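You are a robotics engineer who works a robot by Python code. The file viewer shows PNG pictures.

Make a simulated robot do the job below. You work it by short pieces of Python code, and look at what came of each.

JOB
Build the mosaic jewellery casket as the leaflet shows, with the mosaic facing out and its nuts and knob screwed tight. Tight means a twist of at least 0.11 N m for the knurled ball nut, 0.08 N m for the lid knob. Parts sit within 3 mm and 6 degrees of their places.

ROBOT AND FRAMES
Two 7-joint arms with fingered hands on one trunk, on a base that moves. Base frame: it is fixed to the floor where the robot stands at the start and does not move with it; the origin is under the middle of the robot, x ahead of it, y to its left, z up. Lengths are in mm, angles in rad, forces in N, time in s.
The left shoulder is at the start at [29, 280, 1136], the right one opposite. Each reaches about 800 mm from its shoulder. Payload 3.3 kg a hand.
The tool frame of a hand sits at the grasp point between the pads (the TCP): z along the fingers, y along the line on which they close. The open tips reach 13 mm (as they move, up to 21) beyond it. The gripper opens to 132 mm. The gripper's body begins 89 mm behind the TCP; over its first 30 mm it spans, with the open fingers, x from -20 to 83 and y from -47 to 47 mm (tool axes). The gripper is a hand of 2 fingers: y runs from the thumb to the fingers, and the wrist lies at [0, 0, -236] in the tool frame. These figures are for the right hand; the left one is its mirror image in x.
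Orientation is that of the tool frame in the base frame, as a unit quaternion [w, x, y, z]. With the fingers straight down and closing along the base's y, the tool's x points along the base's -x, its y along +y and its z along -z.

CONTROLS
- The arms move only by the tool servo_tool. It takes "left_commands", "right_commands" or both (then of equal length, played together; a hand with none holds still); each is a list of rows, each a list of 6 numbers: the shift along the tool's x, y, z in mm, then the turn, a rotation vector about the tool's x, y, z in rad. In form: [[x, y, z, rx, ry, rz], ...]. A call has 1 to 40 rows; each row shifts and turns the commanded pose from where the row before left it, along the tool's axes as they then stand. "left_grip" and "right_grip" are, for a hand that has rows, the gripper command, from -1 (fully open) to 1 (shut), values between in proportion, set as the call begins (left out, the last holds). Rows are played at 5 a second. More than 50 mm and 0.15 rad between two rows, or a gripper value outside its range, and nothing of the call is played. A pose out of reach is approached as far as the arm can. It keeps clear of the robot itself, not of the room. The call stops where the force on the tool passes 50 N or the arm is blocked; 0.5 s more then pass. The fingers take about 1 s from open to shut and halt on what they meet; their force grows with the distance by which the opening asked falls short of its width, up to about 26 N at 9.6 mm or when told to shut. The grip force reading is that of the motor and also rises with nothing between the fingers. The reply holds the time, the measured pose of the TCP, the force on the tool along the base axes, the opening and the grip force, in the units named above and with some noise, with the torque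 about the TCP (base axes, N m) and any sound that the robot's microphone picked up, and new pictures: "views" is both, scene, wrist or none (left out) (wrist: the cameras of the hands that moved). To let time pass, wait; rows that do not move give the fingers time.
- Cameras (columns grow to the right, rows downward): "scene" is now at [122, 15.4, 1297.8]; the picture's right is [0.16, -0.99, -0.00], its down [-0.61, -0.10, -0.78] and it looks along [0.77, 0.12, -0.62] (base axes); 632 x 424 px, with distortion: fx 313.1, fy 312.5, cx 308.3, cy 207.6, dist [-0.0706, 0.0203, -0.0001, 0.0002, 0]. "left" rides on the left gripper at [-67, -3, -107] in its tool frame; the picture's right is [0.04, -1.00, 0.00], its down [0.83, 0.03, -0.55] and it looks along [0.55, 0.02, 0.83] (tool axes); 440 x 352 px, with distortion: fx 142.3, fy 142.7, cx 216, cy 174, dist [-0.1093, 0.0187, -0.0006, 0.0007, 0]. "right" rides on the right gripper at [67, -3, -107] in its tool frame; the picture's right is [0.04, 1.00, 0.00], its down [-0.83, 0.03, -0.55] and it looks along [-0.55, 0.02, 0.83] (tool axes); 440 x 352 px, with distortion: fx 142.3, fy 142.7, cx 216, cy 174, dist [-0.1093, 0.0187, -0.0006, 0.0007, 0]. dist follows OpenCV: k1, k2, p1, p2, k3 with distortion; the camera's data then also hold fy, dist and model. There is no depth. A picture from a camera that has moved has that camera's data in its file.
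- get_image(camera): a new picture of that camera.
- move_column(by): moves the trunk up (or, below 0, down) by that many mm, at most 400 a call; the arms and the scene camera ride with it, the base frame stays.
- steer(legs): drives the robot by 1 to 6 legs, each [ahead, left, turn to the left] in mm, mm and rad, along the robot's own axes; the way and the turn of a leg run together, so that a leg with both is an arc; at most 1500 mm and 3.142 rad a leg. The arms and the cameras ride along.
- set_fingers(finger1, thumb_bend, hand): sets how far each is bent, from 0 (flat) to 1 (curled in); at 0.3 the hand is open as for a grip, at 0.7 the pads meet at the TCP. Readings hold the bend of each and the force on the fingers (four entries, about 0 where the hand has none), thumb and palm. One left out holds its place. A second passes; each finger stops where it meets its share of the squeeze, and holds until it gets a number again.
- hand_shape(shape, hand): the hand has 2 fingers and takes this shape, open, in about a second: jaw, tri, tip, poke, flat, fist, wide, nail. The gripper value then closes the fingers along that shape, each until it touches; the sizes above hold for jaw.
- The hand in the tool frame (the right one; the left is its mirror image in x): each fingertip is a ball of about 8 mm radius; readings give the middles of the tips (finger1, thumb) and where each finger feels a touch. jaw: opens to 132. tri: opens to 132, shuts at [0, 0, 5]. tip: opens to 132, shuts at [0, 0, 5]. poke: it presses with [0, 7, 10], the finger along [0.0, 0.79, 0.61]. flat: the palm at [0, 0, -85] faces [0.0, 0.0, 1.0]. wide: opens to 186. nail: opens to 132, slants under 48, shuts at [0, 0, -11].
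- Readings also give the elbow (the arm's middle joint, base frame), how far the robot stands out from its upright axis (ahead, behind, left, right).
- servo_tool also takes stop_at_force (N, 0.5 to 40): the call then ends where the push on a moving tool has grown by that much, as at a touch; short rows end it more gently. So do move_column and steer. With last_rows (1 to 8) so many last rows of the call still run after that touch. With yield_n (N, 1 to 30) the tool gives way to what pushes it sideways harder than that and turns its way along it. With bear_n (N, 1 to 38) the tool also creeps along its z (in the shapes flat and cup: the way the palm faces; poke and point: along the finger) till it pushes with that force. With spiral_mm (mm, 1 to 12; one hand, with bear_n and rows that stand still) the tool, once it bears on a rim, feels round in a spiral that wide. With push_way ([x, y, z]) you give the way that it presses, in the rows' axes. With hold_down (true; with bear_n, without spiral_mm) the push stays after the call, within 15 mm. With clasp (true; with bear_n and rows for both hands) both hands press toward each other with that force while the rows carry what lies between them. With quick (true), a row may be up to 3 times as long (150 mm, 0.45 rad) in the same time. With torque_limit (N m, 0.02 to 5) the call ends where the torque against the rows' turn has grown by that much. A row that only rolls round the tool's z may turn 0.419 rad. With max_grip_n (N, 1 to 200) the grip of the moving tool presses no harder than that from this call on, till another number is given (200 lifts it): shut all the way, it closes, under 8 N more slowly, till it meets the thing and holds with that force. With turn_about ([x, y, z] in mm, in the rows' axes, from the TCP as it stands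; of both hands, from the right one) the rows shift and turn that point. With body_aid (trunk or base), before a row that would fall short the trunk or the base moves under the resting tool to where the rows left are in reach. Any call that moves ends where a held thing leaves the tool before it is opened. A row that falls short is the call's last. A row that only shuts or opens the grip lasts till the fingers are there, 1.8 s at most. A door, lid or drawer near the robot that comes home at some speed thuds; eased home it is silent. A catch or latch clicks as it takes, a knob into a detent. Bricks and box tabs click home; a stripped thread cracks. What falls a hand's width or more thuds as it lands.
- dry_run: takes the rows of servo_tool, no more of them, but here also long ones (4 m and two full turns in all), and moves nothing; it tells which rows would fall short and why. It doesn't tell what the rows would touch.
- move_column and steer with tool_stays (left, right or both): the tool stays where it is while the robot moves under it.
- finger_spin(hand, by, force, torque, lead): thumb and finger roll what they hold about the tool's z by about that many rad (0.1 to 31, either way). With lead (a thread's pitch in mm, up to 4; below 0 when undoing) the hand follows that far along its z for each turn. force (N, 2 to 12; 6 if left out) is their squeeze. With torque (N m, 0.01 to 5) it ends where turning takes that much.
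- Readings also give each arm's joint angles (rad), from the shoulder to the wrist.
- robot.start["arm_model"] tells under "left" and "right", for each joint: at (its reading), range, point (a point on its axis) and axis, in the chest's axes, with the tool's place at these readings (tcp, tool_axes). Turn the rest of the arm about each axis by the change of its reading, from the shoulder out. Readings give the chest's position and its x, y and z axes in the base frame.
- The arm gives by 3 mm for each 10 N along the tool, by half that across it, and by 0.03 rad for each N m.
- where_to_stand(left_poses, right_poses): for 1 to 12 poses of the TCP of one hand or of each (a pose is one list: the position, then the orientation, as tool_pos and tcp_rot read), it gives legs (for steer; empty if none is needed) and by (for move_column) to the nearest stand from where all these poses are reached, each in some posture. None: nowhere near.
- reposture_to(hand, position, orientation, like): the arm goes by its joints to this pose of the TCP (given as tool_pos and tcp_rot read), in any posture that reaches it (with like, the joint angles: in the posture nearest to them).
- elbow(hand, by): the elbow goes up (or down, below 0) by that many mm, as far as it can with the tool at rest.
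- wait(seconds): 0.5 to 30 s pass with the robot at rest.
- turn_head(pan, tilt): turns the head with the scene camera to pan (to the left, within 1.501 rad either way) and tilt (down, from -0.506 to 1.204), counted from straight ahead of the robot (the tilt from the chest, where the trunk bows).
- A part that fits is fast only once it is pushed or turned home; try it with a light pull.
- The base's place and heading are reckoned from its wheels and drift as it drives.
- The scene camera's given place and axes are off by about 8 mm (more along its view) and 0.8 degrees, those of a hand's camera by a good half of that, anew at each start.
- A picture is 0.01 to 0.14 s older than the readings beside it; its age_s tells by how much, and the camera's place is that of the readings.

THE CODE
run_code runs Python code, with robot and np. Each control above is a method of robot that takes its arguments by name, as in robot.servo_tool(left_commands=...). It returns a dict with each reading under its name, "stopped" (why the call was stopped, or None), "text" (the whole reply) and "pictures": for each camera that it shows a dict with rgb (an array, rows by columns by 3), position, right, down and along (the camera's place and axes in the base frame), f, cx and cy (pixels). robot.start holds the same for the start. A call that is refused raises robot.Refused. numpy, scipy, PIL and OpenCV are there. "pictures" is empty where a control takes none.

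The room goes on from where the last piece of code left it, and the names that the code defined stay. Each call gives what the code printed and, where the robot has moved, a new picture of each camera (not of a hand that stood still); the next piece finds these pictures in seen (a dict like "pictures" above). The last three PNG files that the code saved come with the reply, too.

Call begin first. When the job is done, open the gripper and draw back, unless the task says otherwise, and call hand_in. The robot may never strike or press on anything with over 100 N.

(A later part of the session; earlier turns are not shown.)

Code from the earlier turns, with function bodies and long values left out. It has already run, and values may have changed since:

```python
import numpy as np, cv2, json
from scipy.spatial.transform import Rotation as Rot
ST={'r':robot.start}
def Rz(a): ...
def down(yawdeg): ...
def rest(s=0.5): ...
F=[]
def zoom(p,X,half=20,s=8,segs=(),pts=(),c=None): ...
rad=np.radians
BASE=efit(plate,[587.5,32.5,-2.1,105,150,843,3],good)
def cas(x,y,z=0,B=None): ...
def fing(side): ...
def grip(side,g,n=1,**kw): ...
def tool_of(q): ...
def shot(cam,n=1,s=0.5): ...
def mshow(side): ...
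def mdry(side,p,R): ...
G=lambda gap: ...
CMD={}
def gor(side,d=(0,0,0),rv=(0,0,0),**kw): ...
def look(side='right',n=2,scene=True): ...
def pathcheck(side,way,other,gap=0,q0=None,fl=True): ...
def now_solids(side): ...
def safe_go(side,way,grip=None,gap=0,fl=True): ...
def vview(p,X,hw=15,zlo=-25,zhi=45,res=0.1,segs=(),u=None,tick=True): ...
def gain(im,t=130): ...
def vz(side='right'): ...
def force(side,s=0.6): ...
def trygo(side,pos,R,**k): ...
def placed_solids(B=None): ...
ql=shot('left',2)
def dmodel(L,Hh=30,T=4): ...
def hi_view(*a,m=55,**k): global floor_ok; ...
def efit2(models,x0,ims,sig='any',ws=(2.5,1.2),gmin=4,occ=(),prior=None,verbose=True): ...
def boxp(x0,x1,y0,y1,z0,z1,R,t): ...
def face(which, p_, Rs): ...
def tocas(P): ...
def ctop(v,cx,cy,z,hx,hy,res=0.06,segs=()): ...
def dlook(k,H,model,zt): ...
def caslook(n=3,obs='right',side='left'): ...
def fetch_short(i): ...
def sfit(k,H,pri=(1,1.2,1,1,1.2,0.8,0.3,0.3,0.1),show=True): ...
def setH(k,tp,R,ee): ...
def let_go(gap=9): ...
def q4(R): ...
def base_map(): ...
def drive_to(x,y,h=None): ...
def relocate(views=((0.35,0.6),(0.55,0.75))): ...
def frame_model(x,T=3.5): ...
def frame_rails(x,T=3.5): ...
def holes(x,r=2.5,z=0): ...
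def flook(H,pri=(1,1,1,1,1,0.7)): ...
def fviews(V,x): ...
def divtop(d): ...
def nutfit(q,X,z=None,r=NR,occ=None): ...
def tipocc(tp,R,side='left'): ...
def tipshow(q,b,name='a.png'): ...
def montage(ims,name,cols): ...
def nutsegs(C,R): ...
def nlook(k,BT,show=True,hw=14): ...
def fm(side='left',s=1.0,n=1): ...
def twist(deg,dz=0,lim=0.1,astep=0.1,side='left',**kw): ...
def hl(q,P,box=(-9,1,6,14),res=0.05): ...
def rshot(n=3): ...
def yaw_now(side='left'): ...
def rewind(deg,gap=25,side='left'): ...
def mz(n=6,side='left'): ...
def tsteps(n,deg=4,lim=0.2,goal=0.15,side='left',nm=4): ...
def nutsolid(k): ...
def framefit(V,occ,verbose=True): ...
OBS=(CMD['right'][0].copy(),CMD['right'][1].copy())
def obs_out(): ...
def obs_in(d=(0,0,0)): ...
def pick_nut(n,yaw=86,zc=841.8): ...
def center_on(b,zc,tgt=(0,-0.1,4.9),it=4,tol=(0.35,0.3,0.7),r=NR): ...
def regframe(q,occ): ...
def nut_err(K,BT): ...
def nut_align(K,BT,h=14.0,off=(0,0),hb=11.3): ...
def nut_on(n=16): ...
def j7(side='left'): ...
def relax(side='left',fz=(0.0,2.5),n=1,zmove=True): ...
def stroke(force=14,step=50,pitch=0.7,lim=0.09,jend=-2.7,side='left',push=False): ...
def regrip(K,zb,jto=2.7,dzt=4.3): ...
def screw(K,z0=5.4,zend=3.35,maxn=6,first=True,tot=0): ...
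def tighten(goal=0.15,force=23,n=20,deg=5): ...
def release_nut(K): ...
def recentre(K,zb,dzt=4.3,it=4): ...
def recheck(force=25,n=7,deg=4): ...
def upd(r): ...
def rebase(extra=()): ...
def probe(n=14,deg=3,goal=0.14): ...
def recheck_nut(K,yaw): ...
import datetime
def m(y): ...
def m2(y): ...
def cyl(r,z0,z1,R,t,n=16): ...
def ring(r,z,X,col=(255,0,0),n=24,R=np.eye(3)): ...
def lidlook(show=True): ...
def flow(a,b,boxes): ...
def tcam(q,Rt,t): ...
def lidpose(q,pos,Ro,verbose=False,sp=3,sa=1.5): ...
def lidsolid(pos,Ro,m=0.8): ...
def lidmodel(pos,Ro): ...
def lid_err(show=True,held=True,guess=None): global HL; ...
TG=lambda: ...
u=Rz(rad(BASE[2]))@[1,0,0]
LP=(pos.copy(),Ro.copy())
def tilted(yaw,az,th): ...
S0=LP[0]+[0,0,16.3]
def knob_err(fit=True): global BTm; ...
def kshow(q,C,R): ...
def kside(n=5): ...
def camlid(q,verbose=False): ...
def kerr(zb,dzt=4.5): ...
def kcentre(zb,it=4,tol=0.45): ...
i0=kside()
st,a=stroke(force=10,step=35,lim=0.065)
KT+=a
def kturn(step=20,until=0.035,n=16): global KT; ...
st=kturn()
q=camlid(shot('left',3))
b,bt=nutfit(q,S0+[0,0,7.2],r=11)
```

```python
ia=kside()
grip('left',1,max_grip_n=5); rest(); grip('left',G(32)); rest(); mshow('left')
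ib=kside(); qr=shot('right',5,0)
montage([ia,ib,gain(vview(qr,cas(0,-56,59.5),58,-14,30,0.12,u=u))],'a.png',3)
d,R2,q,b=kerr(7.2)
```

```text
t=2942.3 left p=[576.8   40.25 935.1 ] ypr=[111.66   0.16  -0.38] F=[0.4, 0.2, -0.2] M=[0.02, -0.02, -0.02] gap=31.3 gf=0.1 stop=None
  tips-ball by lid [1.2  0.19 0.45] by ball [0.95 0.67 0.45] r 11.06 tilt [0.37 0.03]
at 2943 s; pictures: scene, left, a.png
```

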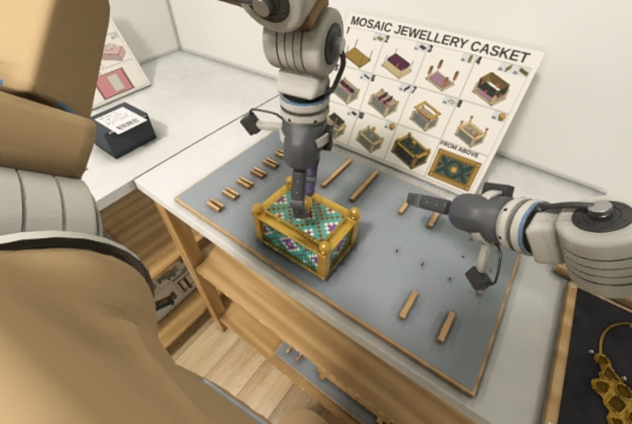

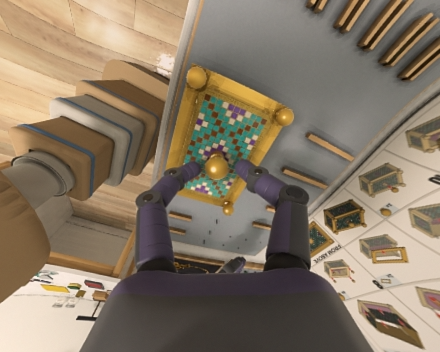

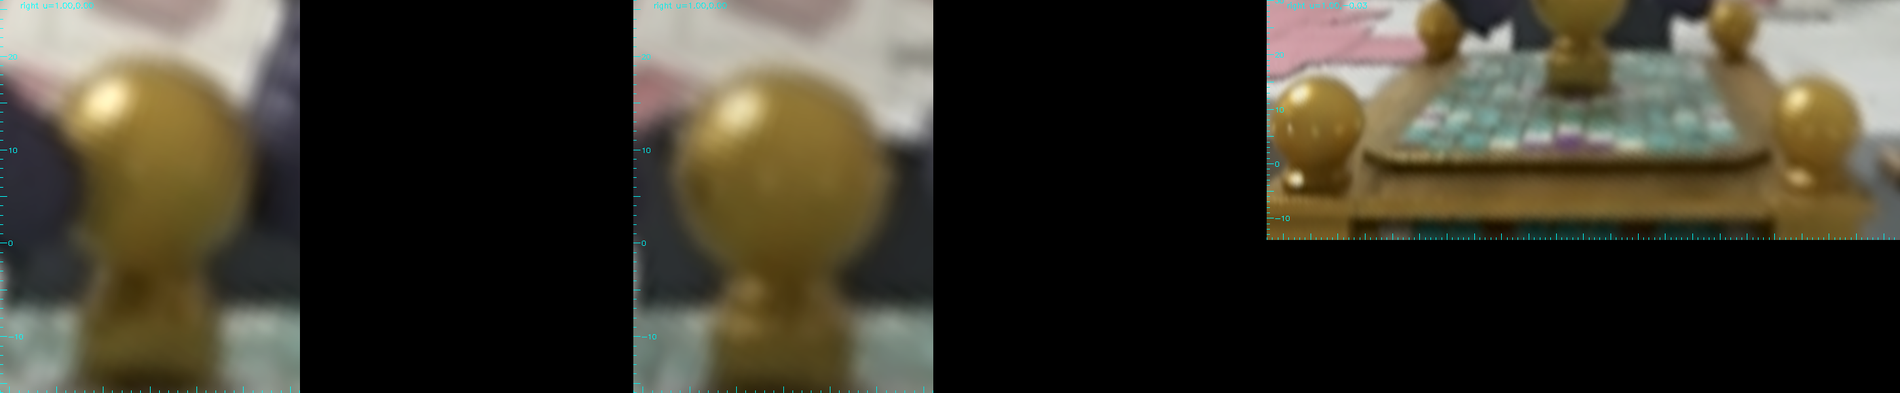

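```python
d,q,b=kcentre(7.0,it=6,tol=0.4)
grip('left',1,max_grip_n=8); rest(); gor('left',[0,0,-0.5])
grip('left',1,max_grip_n=18); rest()
def hold_fz(lo=2.0,hi=5.0,n=6):
    for i in range(n):
        f=force('left'); lat=np.where(abs(f[:2])>1.0,f[:2]*0.1,0)
        dz=-0.35 if f[2]<lo else (0.3 if f[2]>hi else 0)
        if dz==0: break
        gor('left',[lat[0],lat[1],dz])
    return f
print(hold_fz(n=8)); ia=kside()
def ktight(goal,n=20,deg=5):
    global KT
    for i in range(n):
        if j7()<-2.75: print('out of range'); return False
        r=twist(deg,0,0.16,astep=0.035); KT+=deg; m,f=mz(6); print(i,round(KT),'Mz',round(m[2],3),'F',f,'gap',ST['r']['left_finger_gap'],(r['stopped'] or '')[:60])
        if r['stopped']: return False
        if m[2]>=goal-0.008:
            m2,f=mz(12); print('   check',round(m2[2],3),f)
            if (m[2]+2*m2[2])/3>=goal-0.004: return True
        if np.hypot(*f[:2])>3.2 or f[2]>8: print('side force'); return False
        lat=np.where(abs(f[:2])>1.0,f[:2]*0.07,0); dz=-0.3 if f[2]<1.5 else (0.2 if f[2]>5.5 else 0)
        if abs(lat).max()>0 or dz: gor('left',[lat[0],lat[1],dz])
    return False
ok=ktight(0.11); print(ok)
q=camlid(shot('left',3)); tp,R=tool_of(q); b,bt=nutfit(q,S0+[0,0,7.0],r=11); print(bt)
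montage([ia,kside(),tipshow(q,b)],'a.png',3)
```

```text
tips-ball by lid [1.22 0.18 0.62] by ball [0.88 0.73 0.62] r 11.09 tilt [0.37 0.03]
  tips-ball by lid [ 0.64 -0.57  0.52] by ball [0.44 0.24 0.52] r 11.04 tilt [0.49 0.15]
  tips-ball by lid [ 0.44 -1.18 -0.23] by ball [ 0.22 -0.61 -0.23] r 11.07 tilt [-0.09  0.09]
  tips-ball by lid [ 0.21  0.59 -0.53] by ball [-0.01  1.2  -0.53] r 11.01 tilt [-0.04  0.01]
  tips-ball by lid [-0.77  0.01  0.31] by ball [-1.07  0.56  0.31] r 10.97 tilt [-0.13  0.03]
  tips-ball by lid [ 0.24  0.09 -0.02] by ball [-0.04  0.65 -0.02] r 10.97 tilt [-0.09 -0.02]
[0.8 0.8 2. ]
0 1073 Mz 0.015 F [1.  1.3 1.9] gap 17.7 
1 1078 Mz 0.043 F [0.6 1.1 1.8] gap 17.6 
2 1083 Mz 0.033 F [-0.6 -1.  -0.1] gap 17.6 
3 1088 Mz 0.055 F [-1.2 -0.2  1.6] gap 17.4 
4 1093 Mz 0.088 F [-2.  -1.4  1.7] gap 17.4 
5 1098 Mz 0.103 F [-0.7 -2.9  0.1] gap 17.4 
   check 0.08 [-0.4 -2.8  0.2]
6 1103 Mz 0.135 F [ 1.1  1.1 -0.1] gap 17.7 
   check 0.132 [1.1 0.7 0. ]
True
[0.79 0.92 3.29]
at 3003 s; pictures: scene, left, a.png
```

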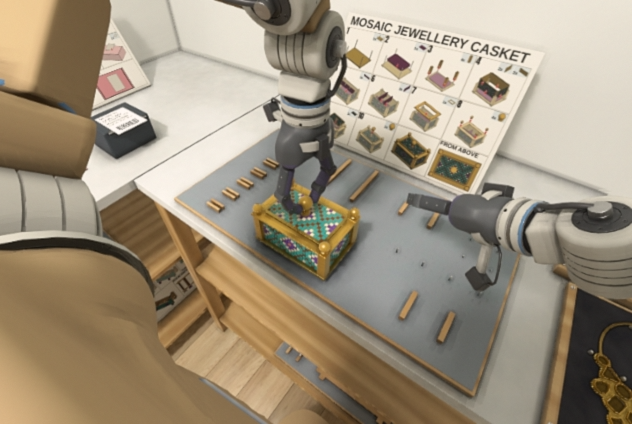

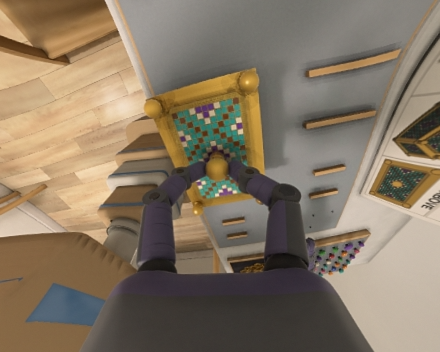

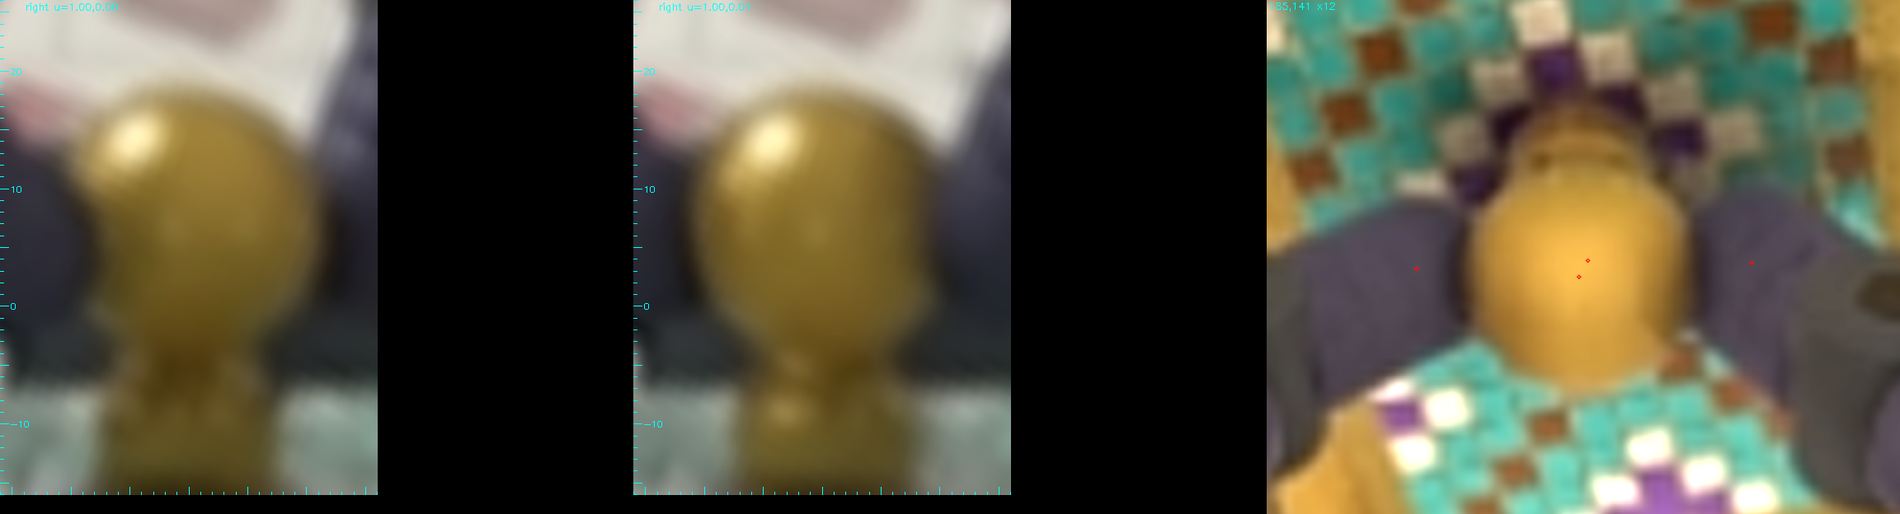

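```python
print(mz(8)); print(ST['r']['text'][-900:])
grip('left',1,max_grip_n=10); rest(); grip('left',1,max_grip_n=4); rest(); grip('left',G(34)); rest(0.8); mshow('left'); fing('left')
ia=kside()
gor('left',[0,0,20],step=2.5); gor('left',[0,0,30],step=8)
CMD['left']=vz('left')
trygo('left',cas(35,0,150),down(178),step=15)
for f in F:
    if f['name'].startswith('nl'): f['on']=False
q,qs,tp,R,occ=look('left',4)
g=LP
q2,e_=regframe(q,occ+[lidsolid(*g)]); q2,e2_=regframe(q2,occ+[lidsolid(*g)]); pos,Ro=lidpose(q2,*g,verbose=True)
print('lid',tocas(pos),Rot.from_matrix(Rz(rad(BASE[2])).T@Ro).as_euler('xyz',degrees=True),e_,e2_)
qr=shot('right',5,0)
montage([ctop(q2,0,0,62,60,84,0.16),gain(vview(qr,cas(0,-56,59.5),58,-14,44,0.12,u=u))],'a.png',1)
montage([i0,ia],'b.png',2)
```

```text
(array([ 0.  , -0.02,  0.11]), array([0.8, 0.5, 0.1]))
]
left_joint angles: [2.438, 0.785, -2.251, 2.164, -1.227, 0.419, -0.353]
left_elbow: [466.9, 209.1, 1286.6]
right_tool_pos: [664.6, -115.4, 947.5]
right_tcp_rot: [0.354, -0.241, 0.841, 0.331]
right_force: [-0.9, -0.1, 0.2]
right_mean force: [-0.17, -0.13, -0.21]
right_moment: [0.01, 0.0, 0.01]
right_finger_gap: 6.3
right_grasp_force: 0.1
right_shape: jaw
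right_bend: [0.69, 0.67]
right_finger forces: [0.1, 0.0, 0.1, 0.0, 0.0, 0.1]
right_fingertips: [[-0.1, 9.6, 5.4], [-0.6, -12.0, 4.4]]
right_joint angles: [1.801, -0.045, -1.957, 1.471, -0.237, -0.126, 0.819]
right_elbow: [451.2, -510.1, 1179.4]
trunk travel left (down, up): [-418.0, 343.0]
robot x, y, heading: [183.8, -212.3, -0.195]
stands out: [491.0, 311.0, 545.0, 336.0]
chest position: [201.0, -214.0, 1135.0]
chest axes: [[0.9799, -0.1935, -0.0488], [0.1937, 0.9811, -0.0018], [0.0482, -0.0077, 0.9988]]
head pan, tilt: [0.799, 0.798]
t=3010.8 left p=[575.7   38.94 932.7 ] ypr=[76.66 -0.34 -0.12] F=[-0.2, 0.6, 0.1] M=[-0.01, 0.0, -0.01] gap=34.6 gf=0.2 stop=None
tip 34.6 [[-0.2, 25.2, 4.6], [-0.1, -24.6, 4.5]] [0.59, 0.6] 0.2 [0.0, 0.1, 0.1, 0.0, 0.0, 0.0]
loc left 6 d [-0.16 -0.8   0.16] [0.21 0.05 0.67] med 0.04
lid [ 0.08  0.07 62.12] [-0.32 -0.31 -0.51] [-0.7   0.1   0.21  0.    0.02 -0.04] [-0.02  0.01  0.02 -0.   -0.   -0.02]
at 3019 s; pictures: scene, left, a.png, b.png
```

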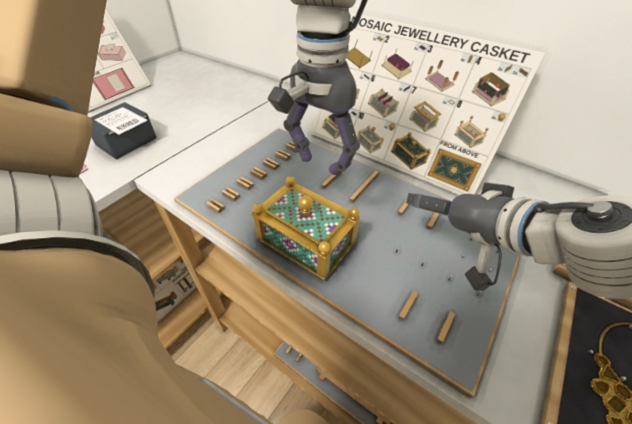

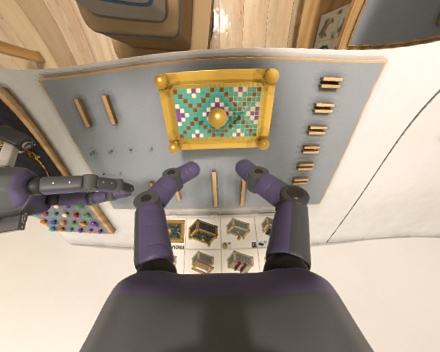

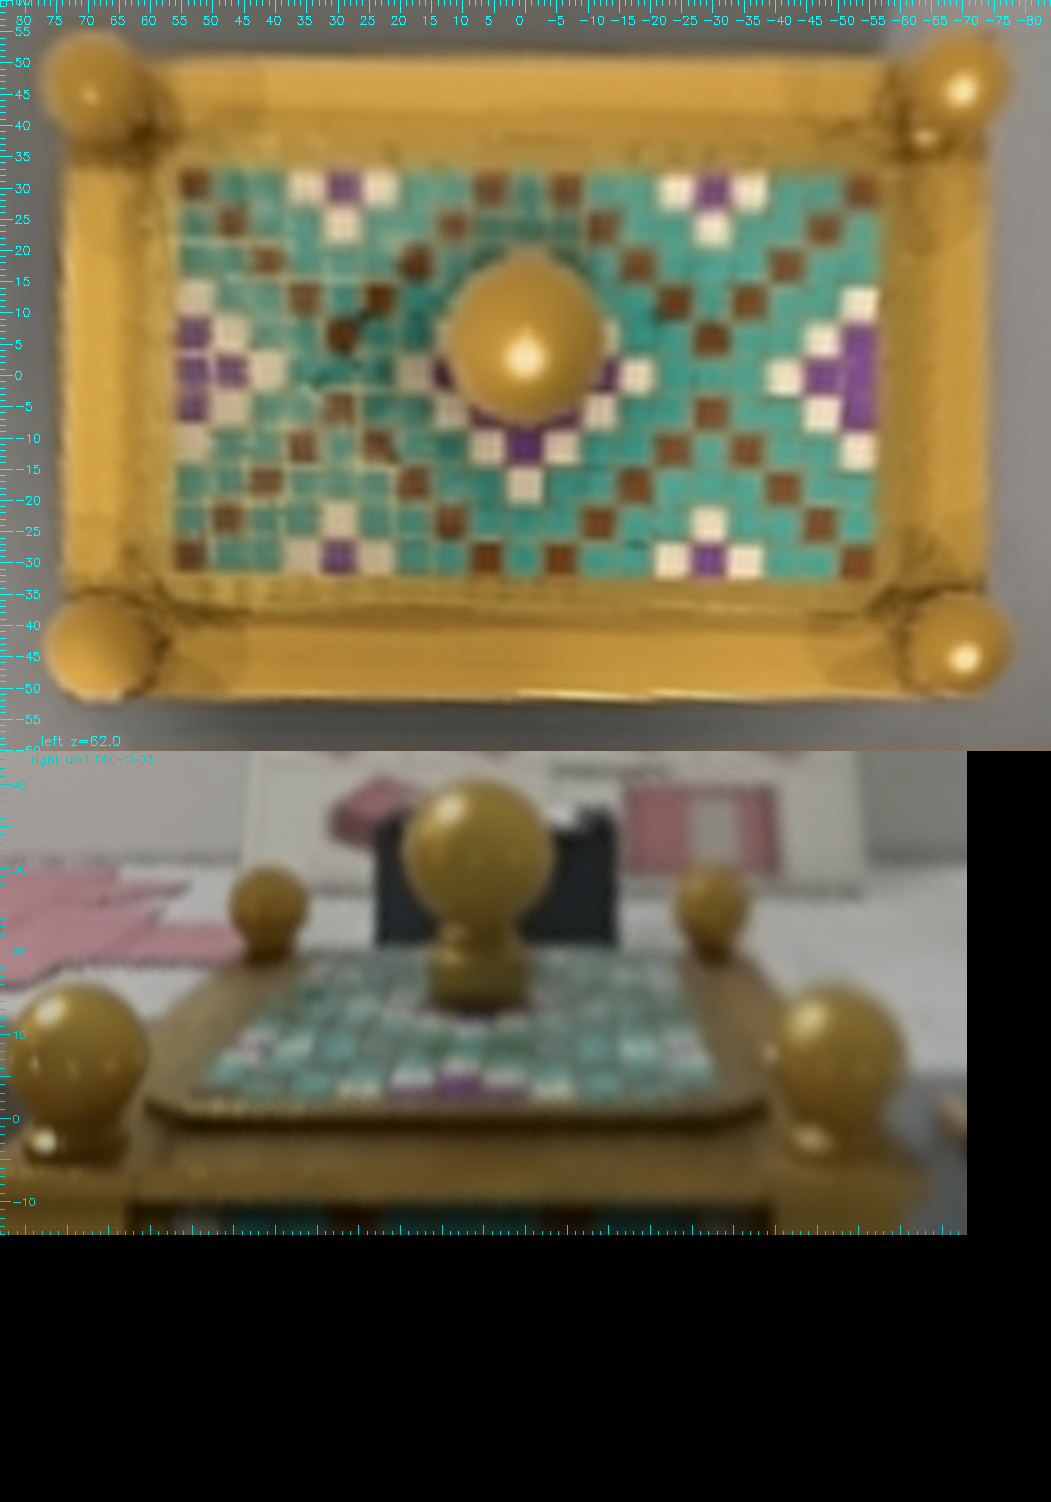

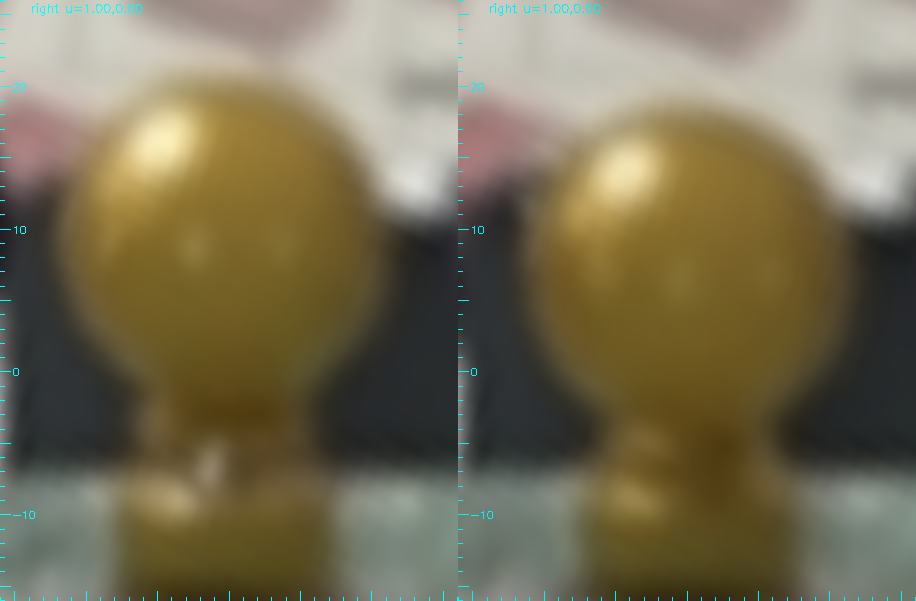

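```python
safe_go('right',[(OBS[0]+[-5,-40,25],OBS[1]),(np.array([600,-400,1020.]),OBS[1])])
CMD['left']=vz('left')
w=[(np.array([640,60,1000.]),down(110)),(np.array([675,100,985.]),down(35))]
print(mdry('left',*w[1]))
safe_go('left',w,gap=34)
q=shot('left',4); qs=shot('scene',4,0)
montage([gain(zoom(q,cas(0,0,35),(90,75),5)),gain(zoom(qs,cas(0,0,35),(72,60),6))],'a.png',2)
```

```text
path clearance 105 floor ok True ik err 0.0
every row is in reach
path clearance 358 floor ok True ik err 0.3
at 3030 s; pictures: scene, right, left, a.png
```

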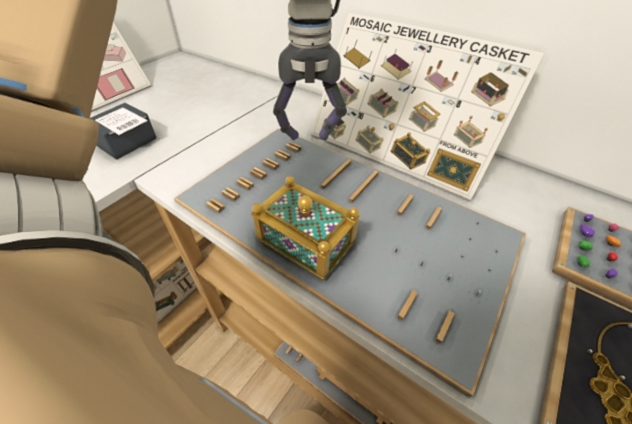

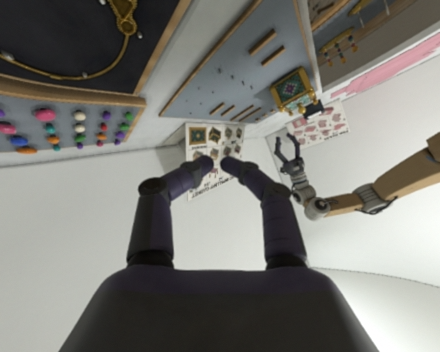

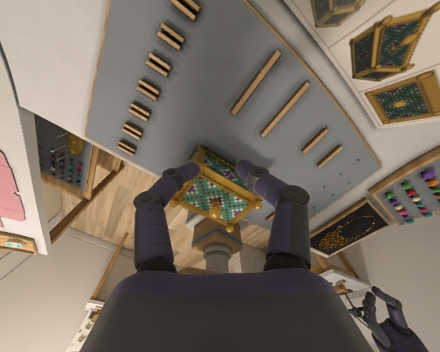

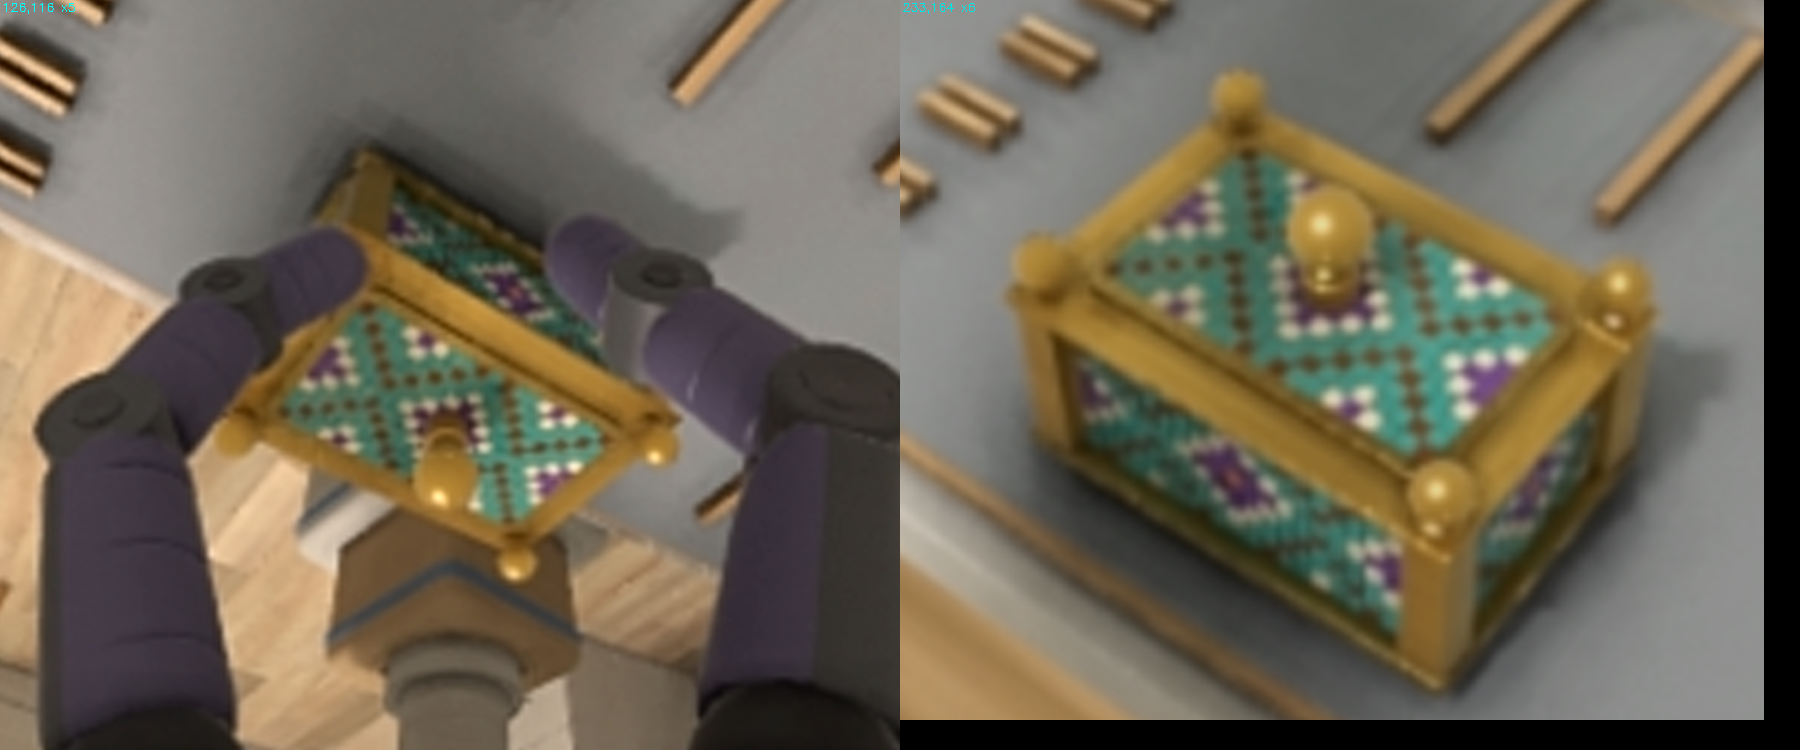

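```python
w=[(np.array([610,190,1060.]),down(90))]
print(mdry('left',*w[0]))
safe_go('left',w,gap=34)
grip('left',-1,max_grip_n=200); grip('right',-1); rest(2)
mshow('left'); mshow('right')
qs=shot('scene',4); ql=shot('left',4,0)
montage([gain(zoom(qs,cas(0,0,35),(72,60),6)),gain(zoom(ql,cas(0,0,35),(54,45),8))],'a.png',2)
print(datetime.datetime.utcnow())
```

```text
left hand would fall short: row 6, 7, 8, 9 (row 6: joint 3, 5 at its end (1 is at the shoulder); short by 9.0 mm and 0.052 rad; another posture of the arm reaches the last pose; with body_aid the robot looks for a place from which the rows are in reach)
path clearance 444 floor ok True ik err 43.2
Traceback (most recent call last):
  File "code249", line 3, in <module>
    safe_go('left',w,gap=34)
    ~~~~~~~^^^^^^^^^^^^^^^^^
  File "code47", line 17, in safe_go
    if not pathcheck(side,way,now_solids(oth),gap,fl=fl): raise Abort('path')
                                                          ^^^^^^^^^^^^^^^^^^^
Abort: path
at 3030 s; pictures: scene
```

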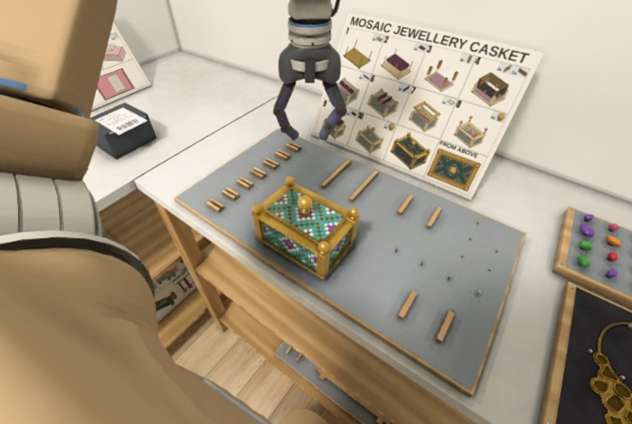

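```python
cands=[(np.array([560,200,1040.]),tilted(90,20,25)),(np.array([600,200,1030.]),tilted(90,20,20)),(np.array([610,200,1010.]),down(90)),(np.array([620,180,1000.]),down(90))]
ch=None
for p,R in cands:
    t=mdry('left',p,R); print(p,t[:80])
    if ch is None and t.startswith('every') and pathcheck('left',[(p,R)],now_solids('right'),34): ch=(p,R)
safe_go('left',[ch],gap=34)
grip('left',-1,max_grip_n=200); grip('right',-1); rest(2)
mshow('left'); mshow('right')
qs=shot('scene',4); ql=shot('left',4,0)
montage([gain(zoom(qs,cas(0,0,35),(72,60),6)),gain(zoom(ql,cas(0,0,35),(54,45),8))],'a.png',2)
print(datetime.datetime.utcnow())
```

```text
[ 560.  200. 1040.] left hand would fall short: row 6, 7, 8, 9 (row 6: joint 1, 3, 5 at its end (1 i
[ 600.  200. 1030.] left hand would fall short: row 8, 9 (row 8: joint 1, 3, 5 at its end (1 is at t
[ 610.  200. 1010.] left hand would fall short: row 7, 8, 9 (row 7: joint 3, 5 at its end (1 is at t
[ 620.  180. 1000.] left hand would fall short: row 9 (row 9: joint 3, 5 at its end (1 is at the sho
Traceback (most recent call last):
  File "code250", line 6, in <module>
    safe_go('left',[ch],gap=34)
    ~~~~~~~^^^^^^^^^^^^^^^^^^^^
  File "code47", line 16, in safe_go
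    oth='left' if side=='right' else 'right'; way=[(np.array(p,float),R) for p,R in way]
                                                                             ^^^
TypeError: cannot unpack non-iterable NoneType object
at 3030 s; pictures: scene
```

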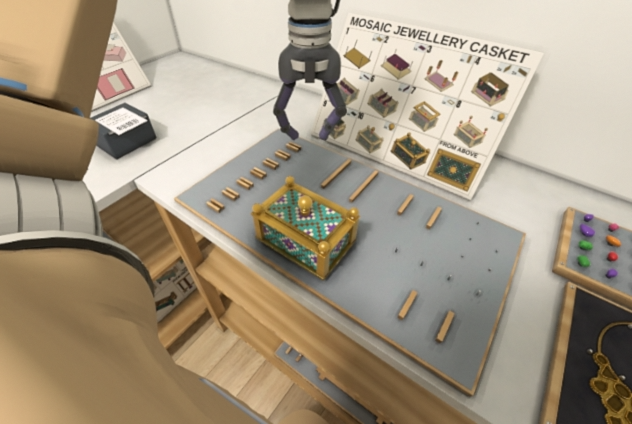

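```python
print(ST['r']['left_joint angles'])
ch=None
for p in ([640,60,1100.],[660,100,1080.],[640,0,1100.],[680,100,1050.]):
    for az,th in ((0,30),(30,35),(60,35),(-30,30),(0,50),(0,0)):
        R=tilted(60,az,th); t=mdry('left',np.array(p),R)
        if t.startswith('every') and pathcheck('left',[(np.array(p),R)],now_solids('right'),34): ch=(np.array(p),R); print(p,az,th); break
    if ch: break
if ch:
    safe_go('left',[ch],gap=34)
    grip('left',-1,max_grip_n=200); grip('right',-1); rest(2)
    mshow('left'); mshow('right')
    qs=shot('scene',4)
    montage([gain(zoom(qs,cas(0,0,35),(72,60),7))],'a.png',1)
```

```text
[2.482, 0.634, -2.513, 1.534, -1.267, 0.667, -1.662]
path clearance 417 floor ok True ik err 0.0
[640, 60, 1100.0] 0 30
path clearance 417 floor ok True ik err 0.0
t=3036.0 left p=[ 640.08   62.01 1098.2 ] ypr=[ 63.43 -14.89 -26.34] F=[0.2, -0.1, 0.3] M=[-0.02, -0.01, 0.01] gap=131.8 gf=0.0 stop=None
t=3036.0 right p=[ 600.93 -398.33 1018.2 ] ypr=[ 15.2  -48.91  36.05] F=[-0.2, 0.4, 0.3] M=[-0.01, 0.02, 0.0] gap=132.2 gf=0.2 stop=None
at 3037 s; pictures: scene, right, left, a.png
```

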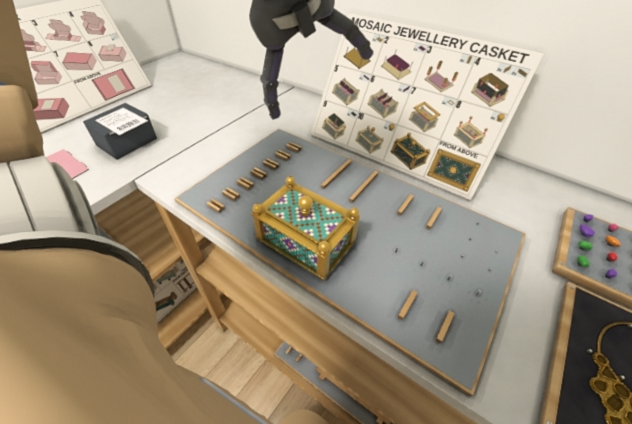

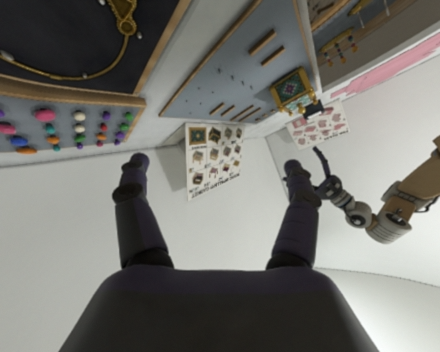

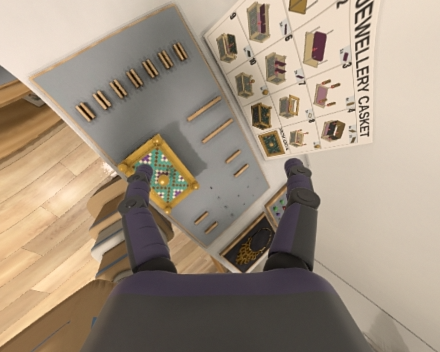

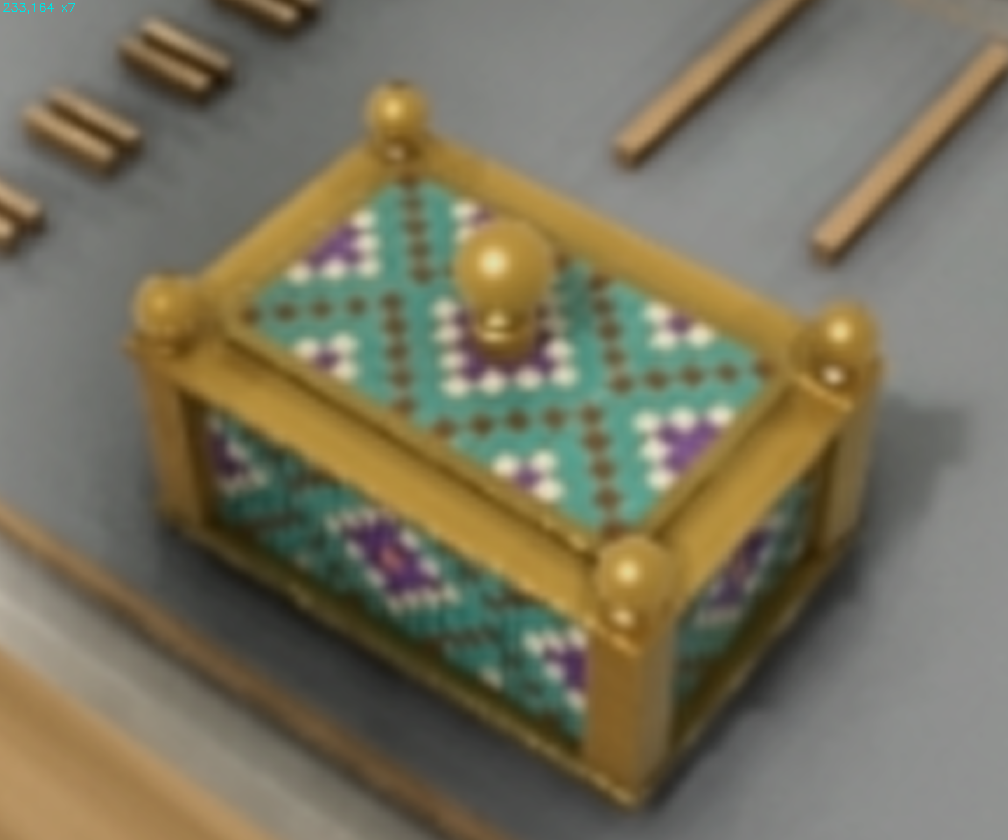

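Request:
hand_in()

```text
Handed in.
```

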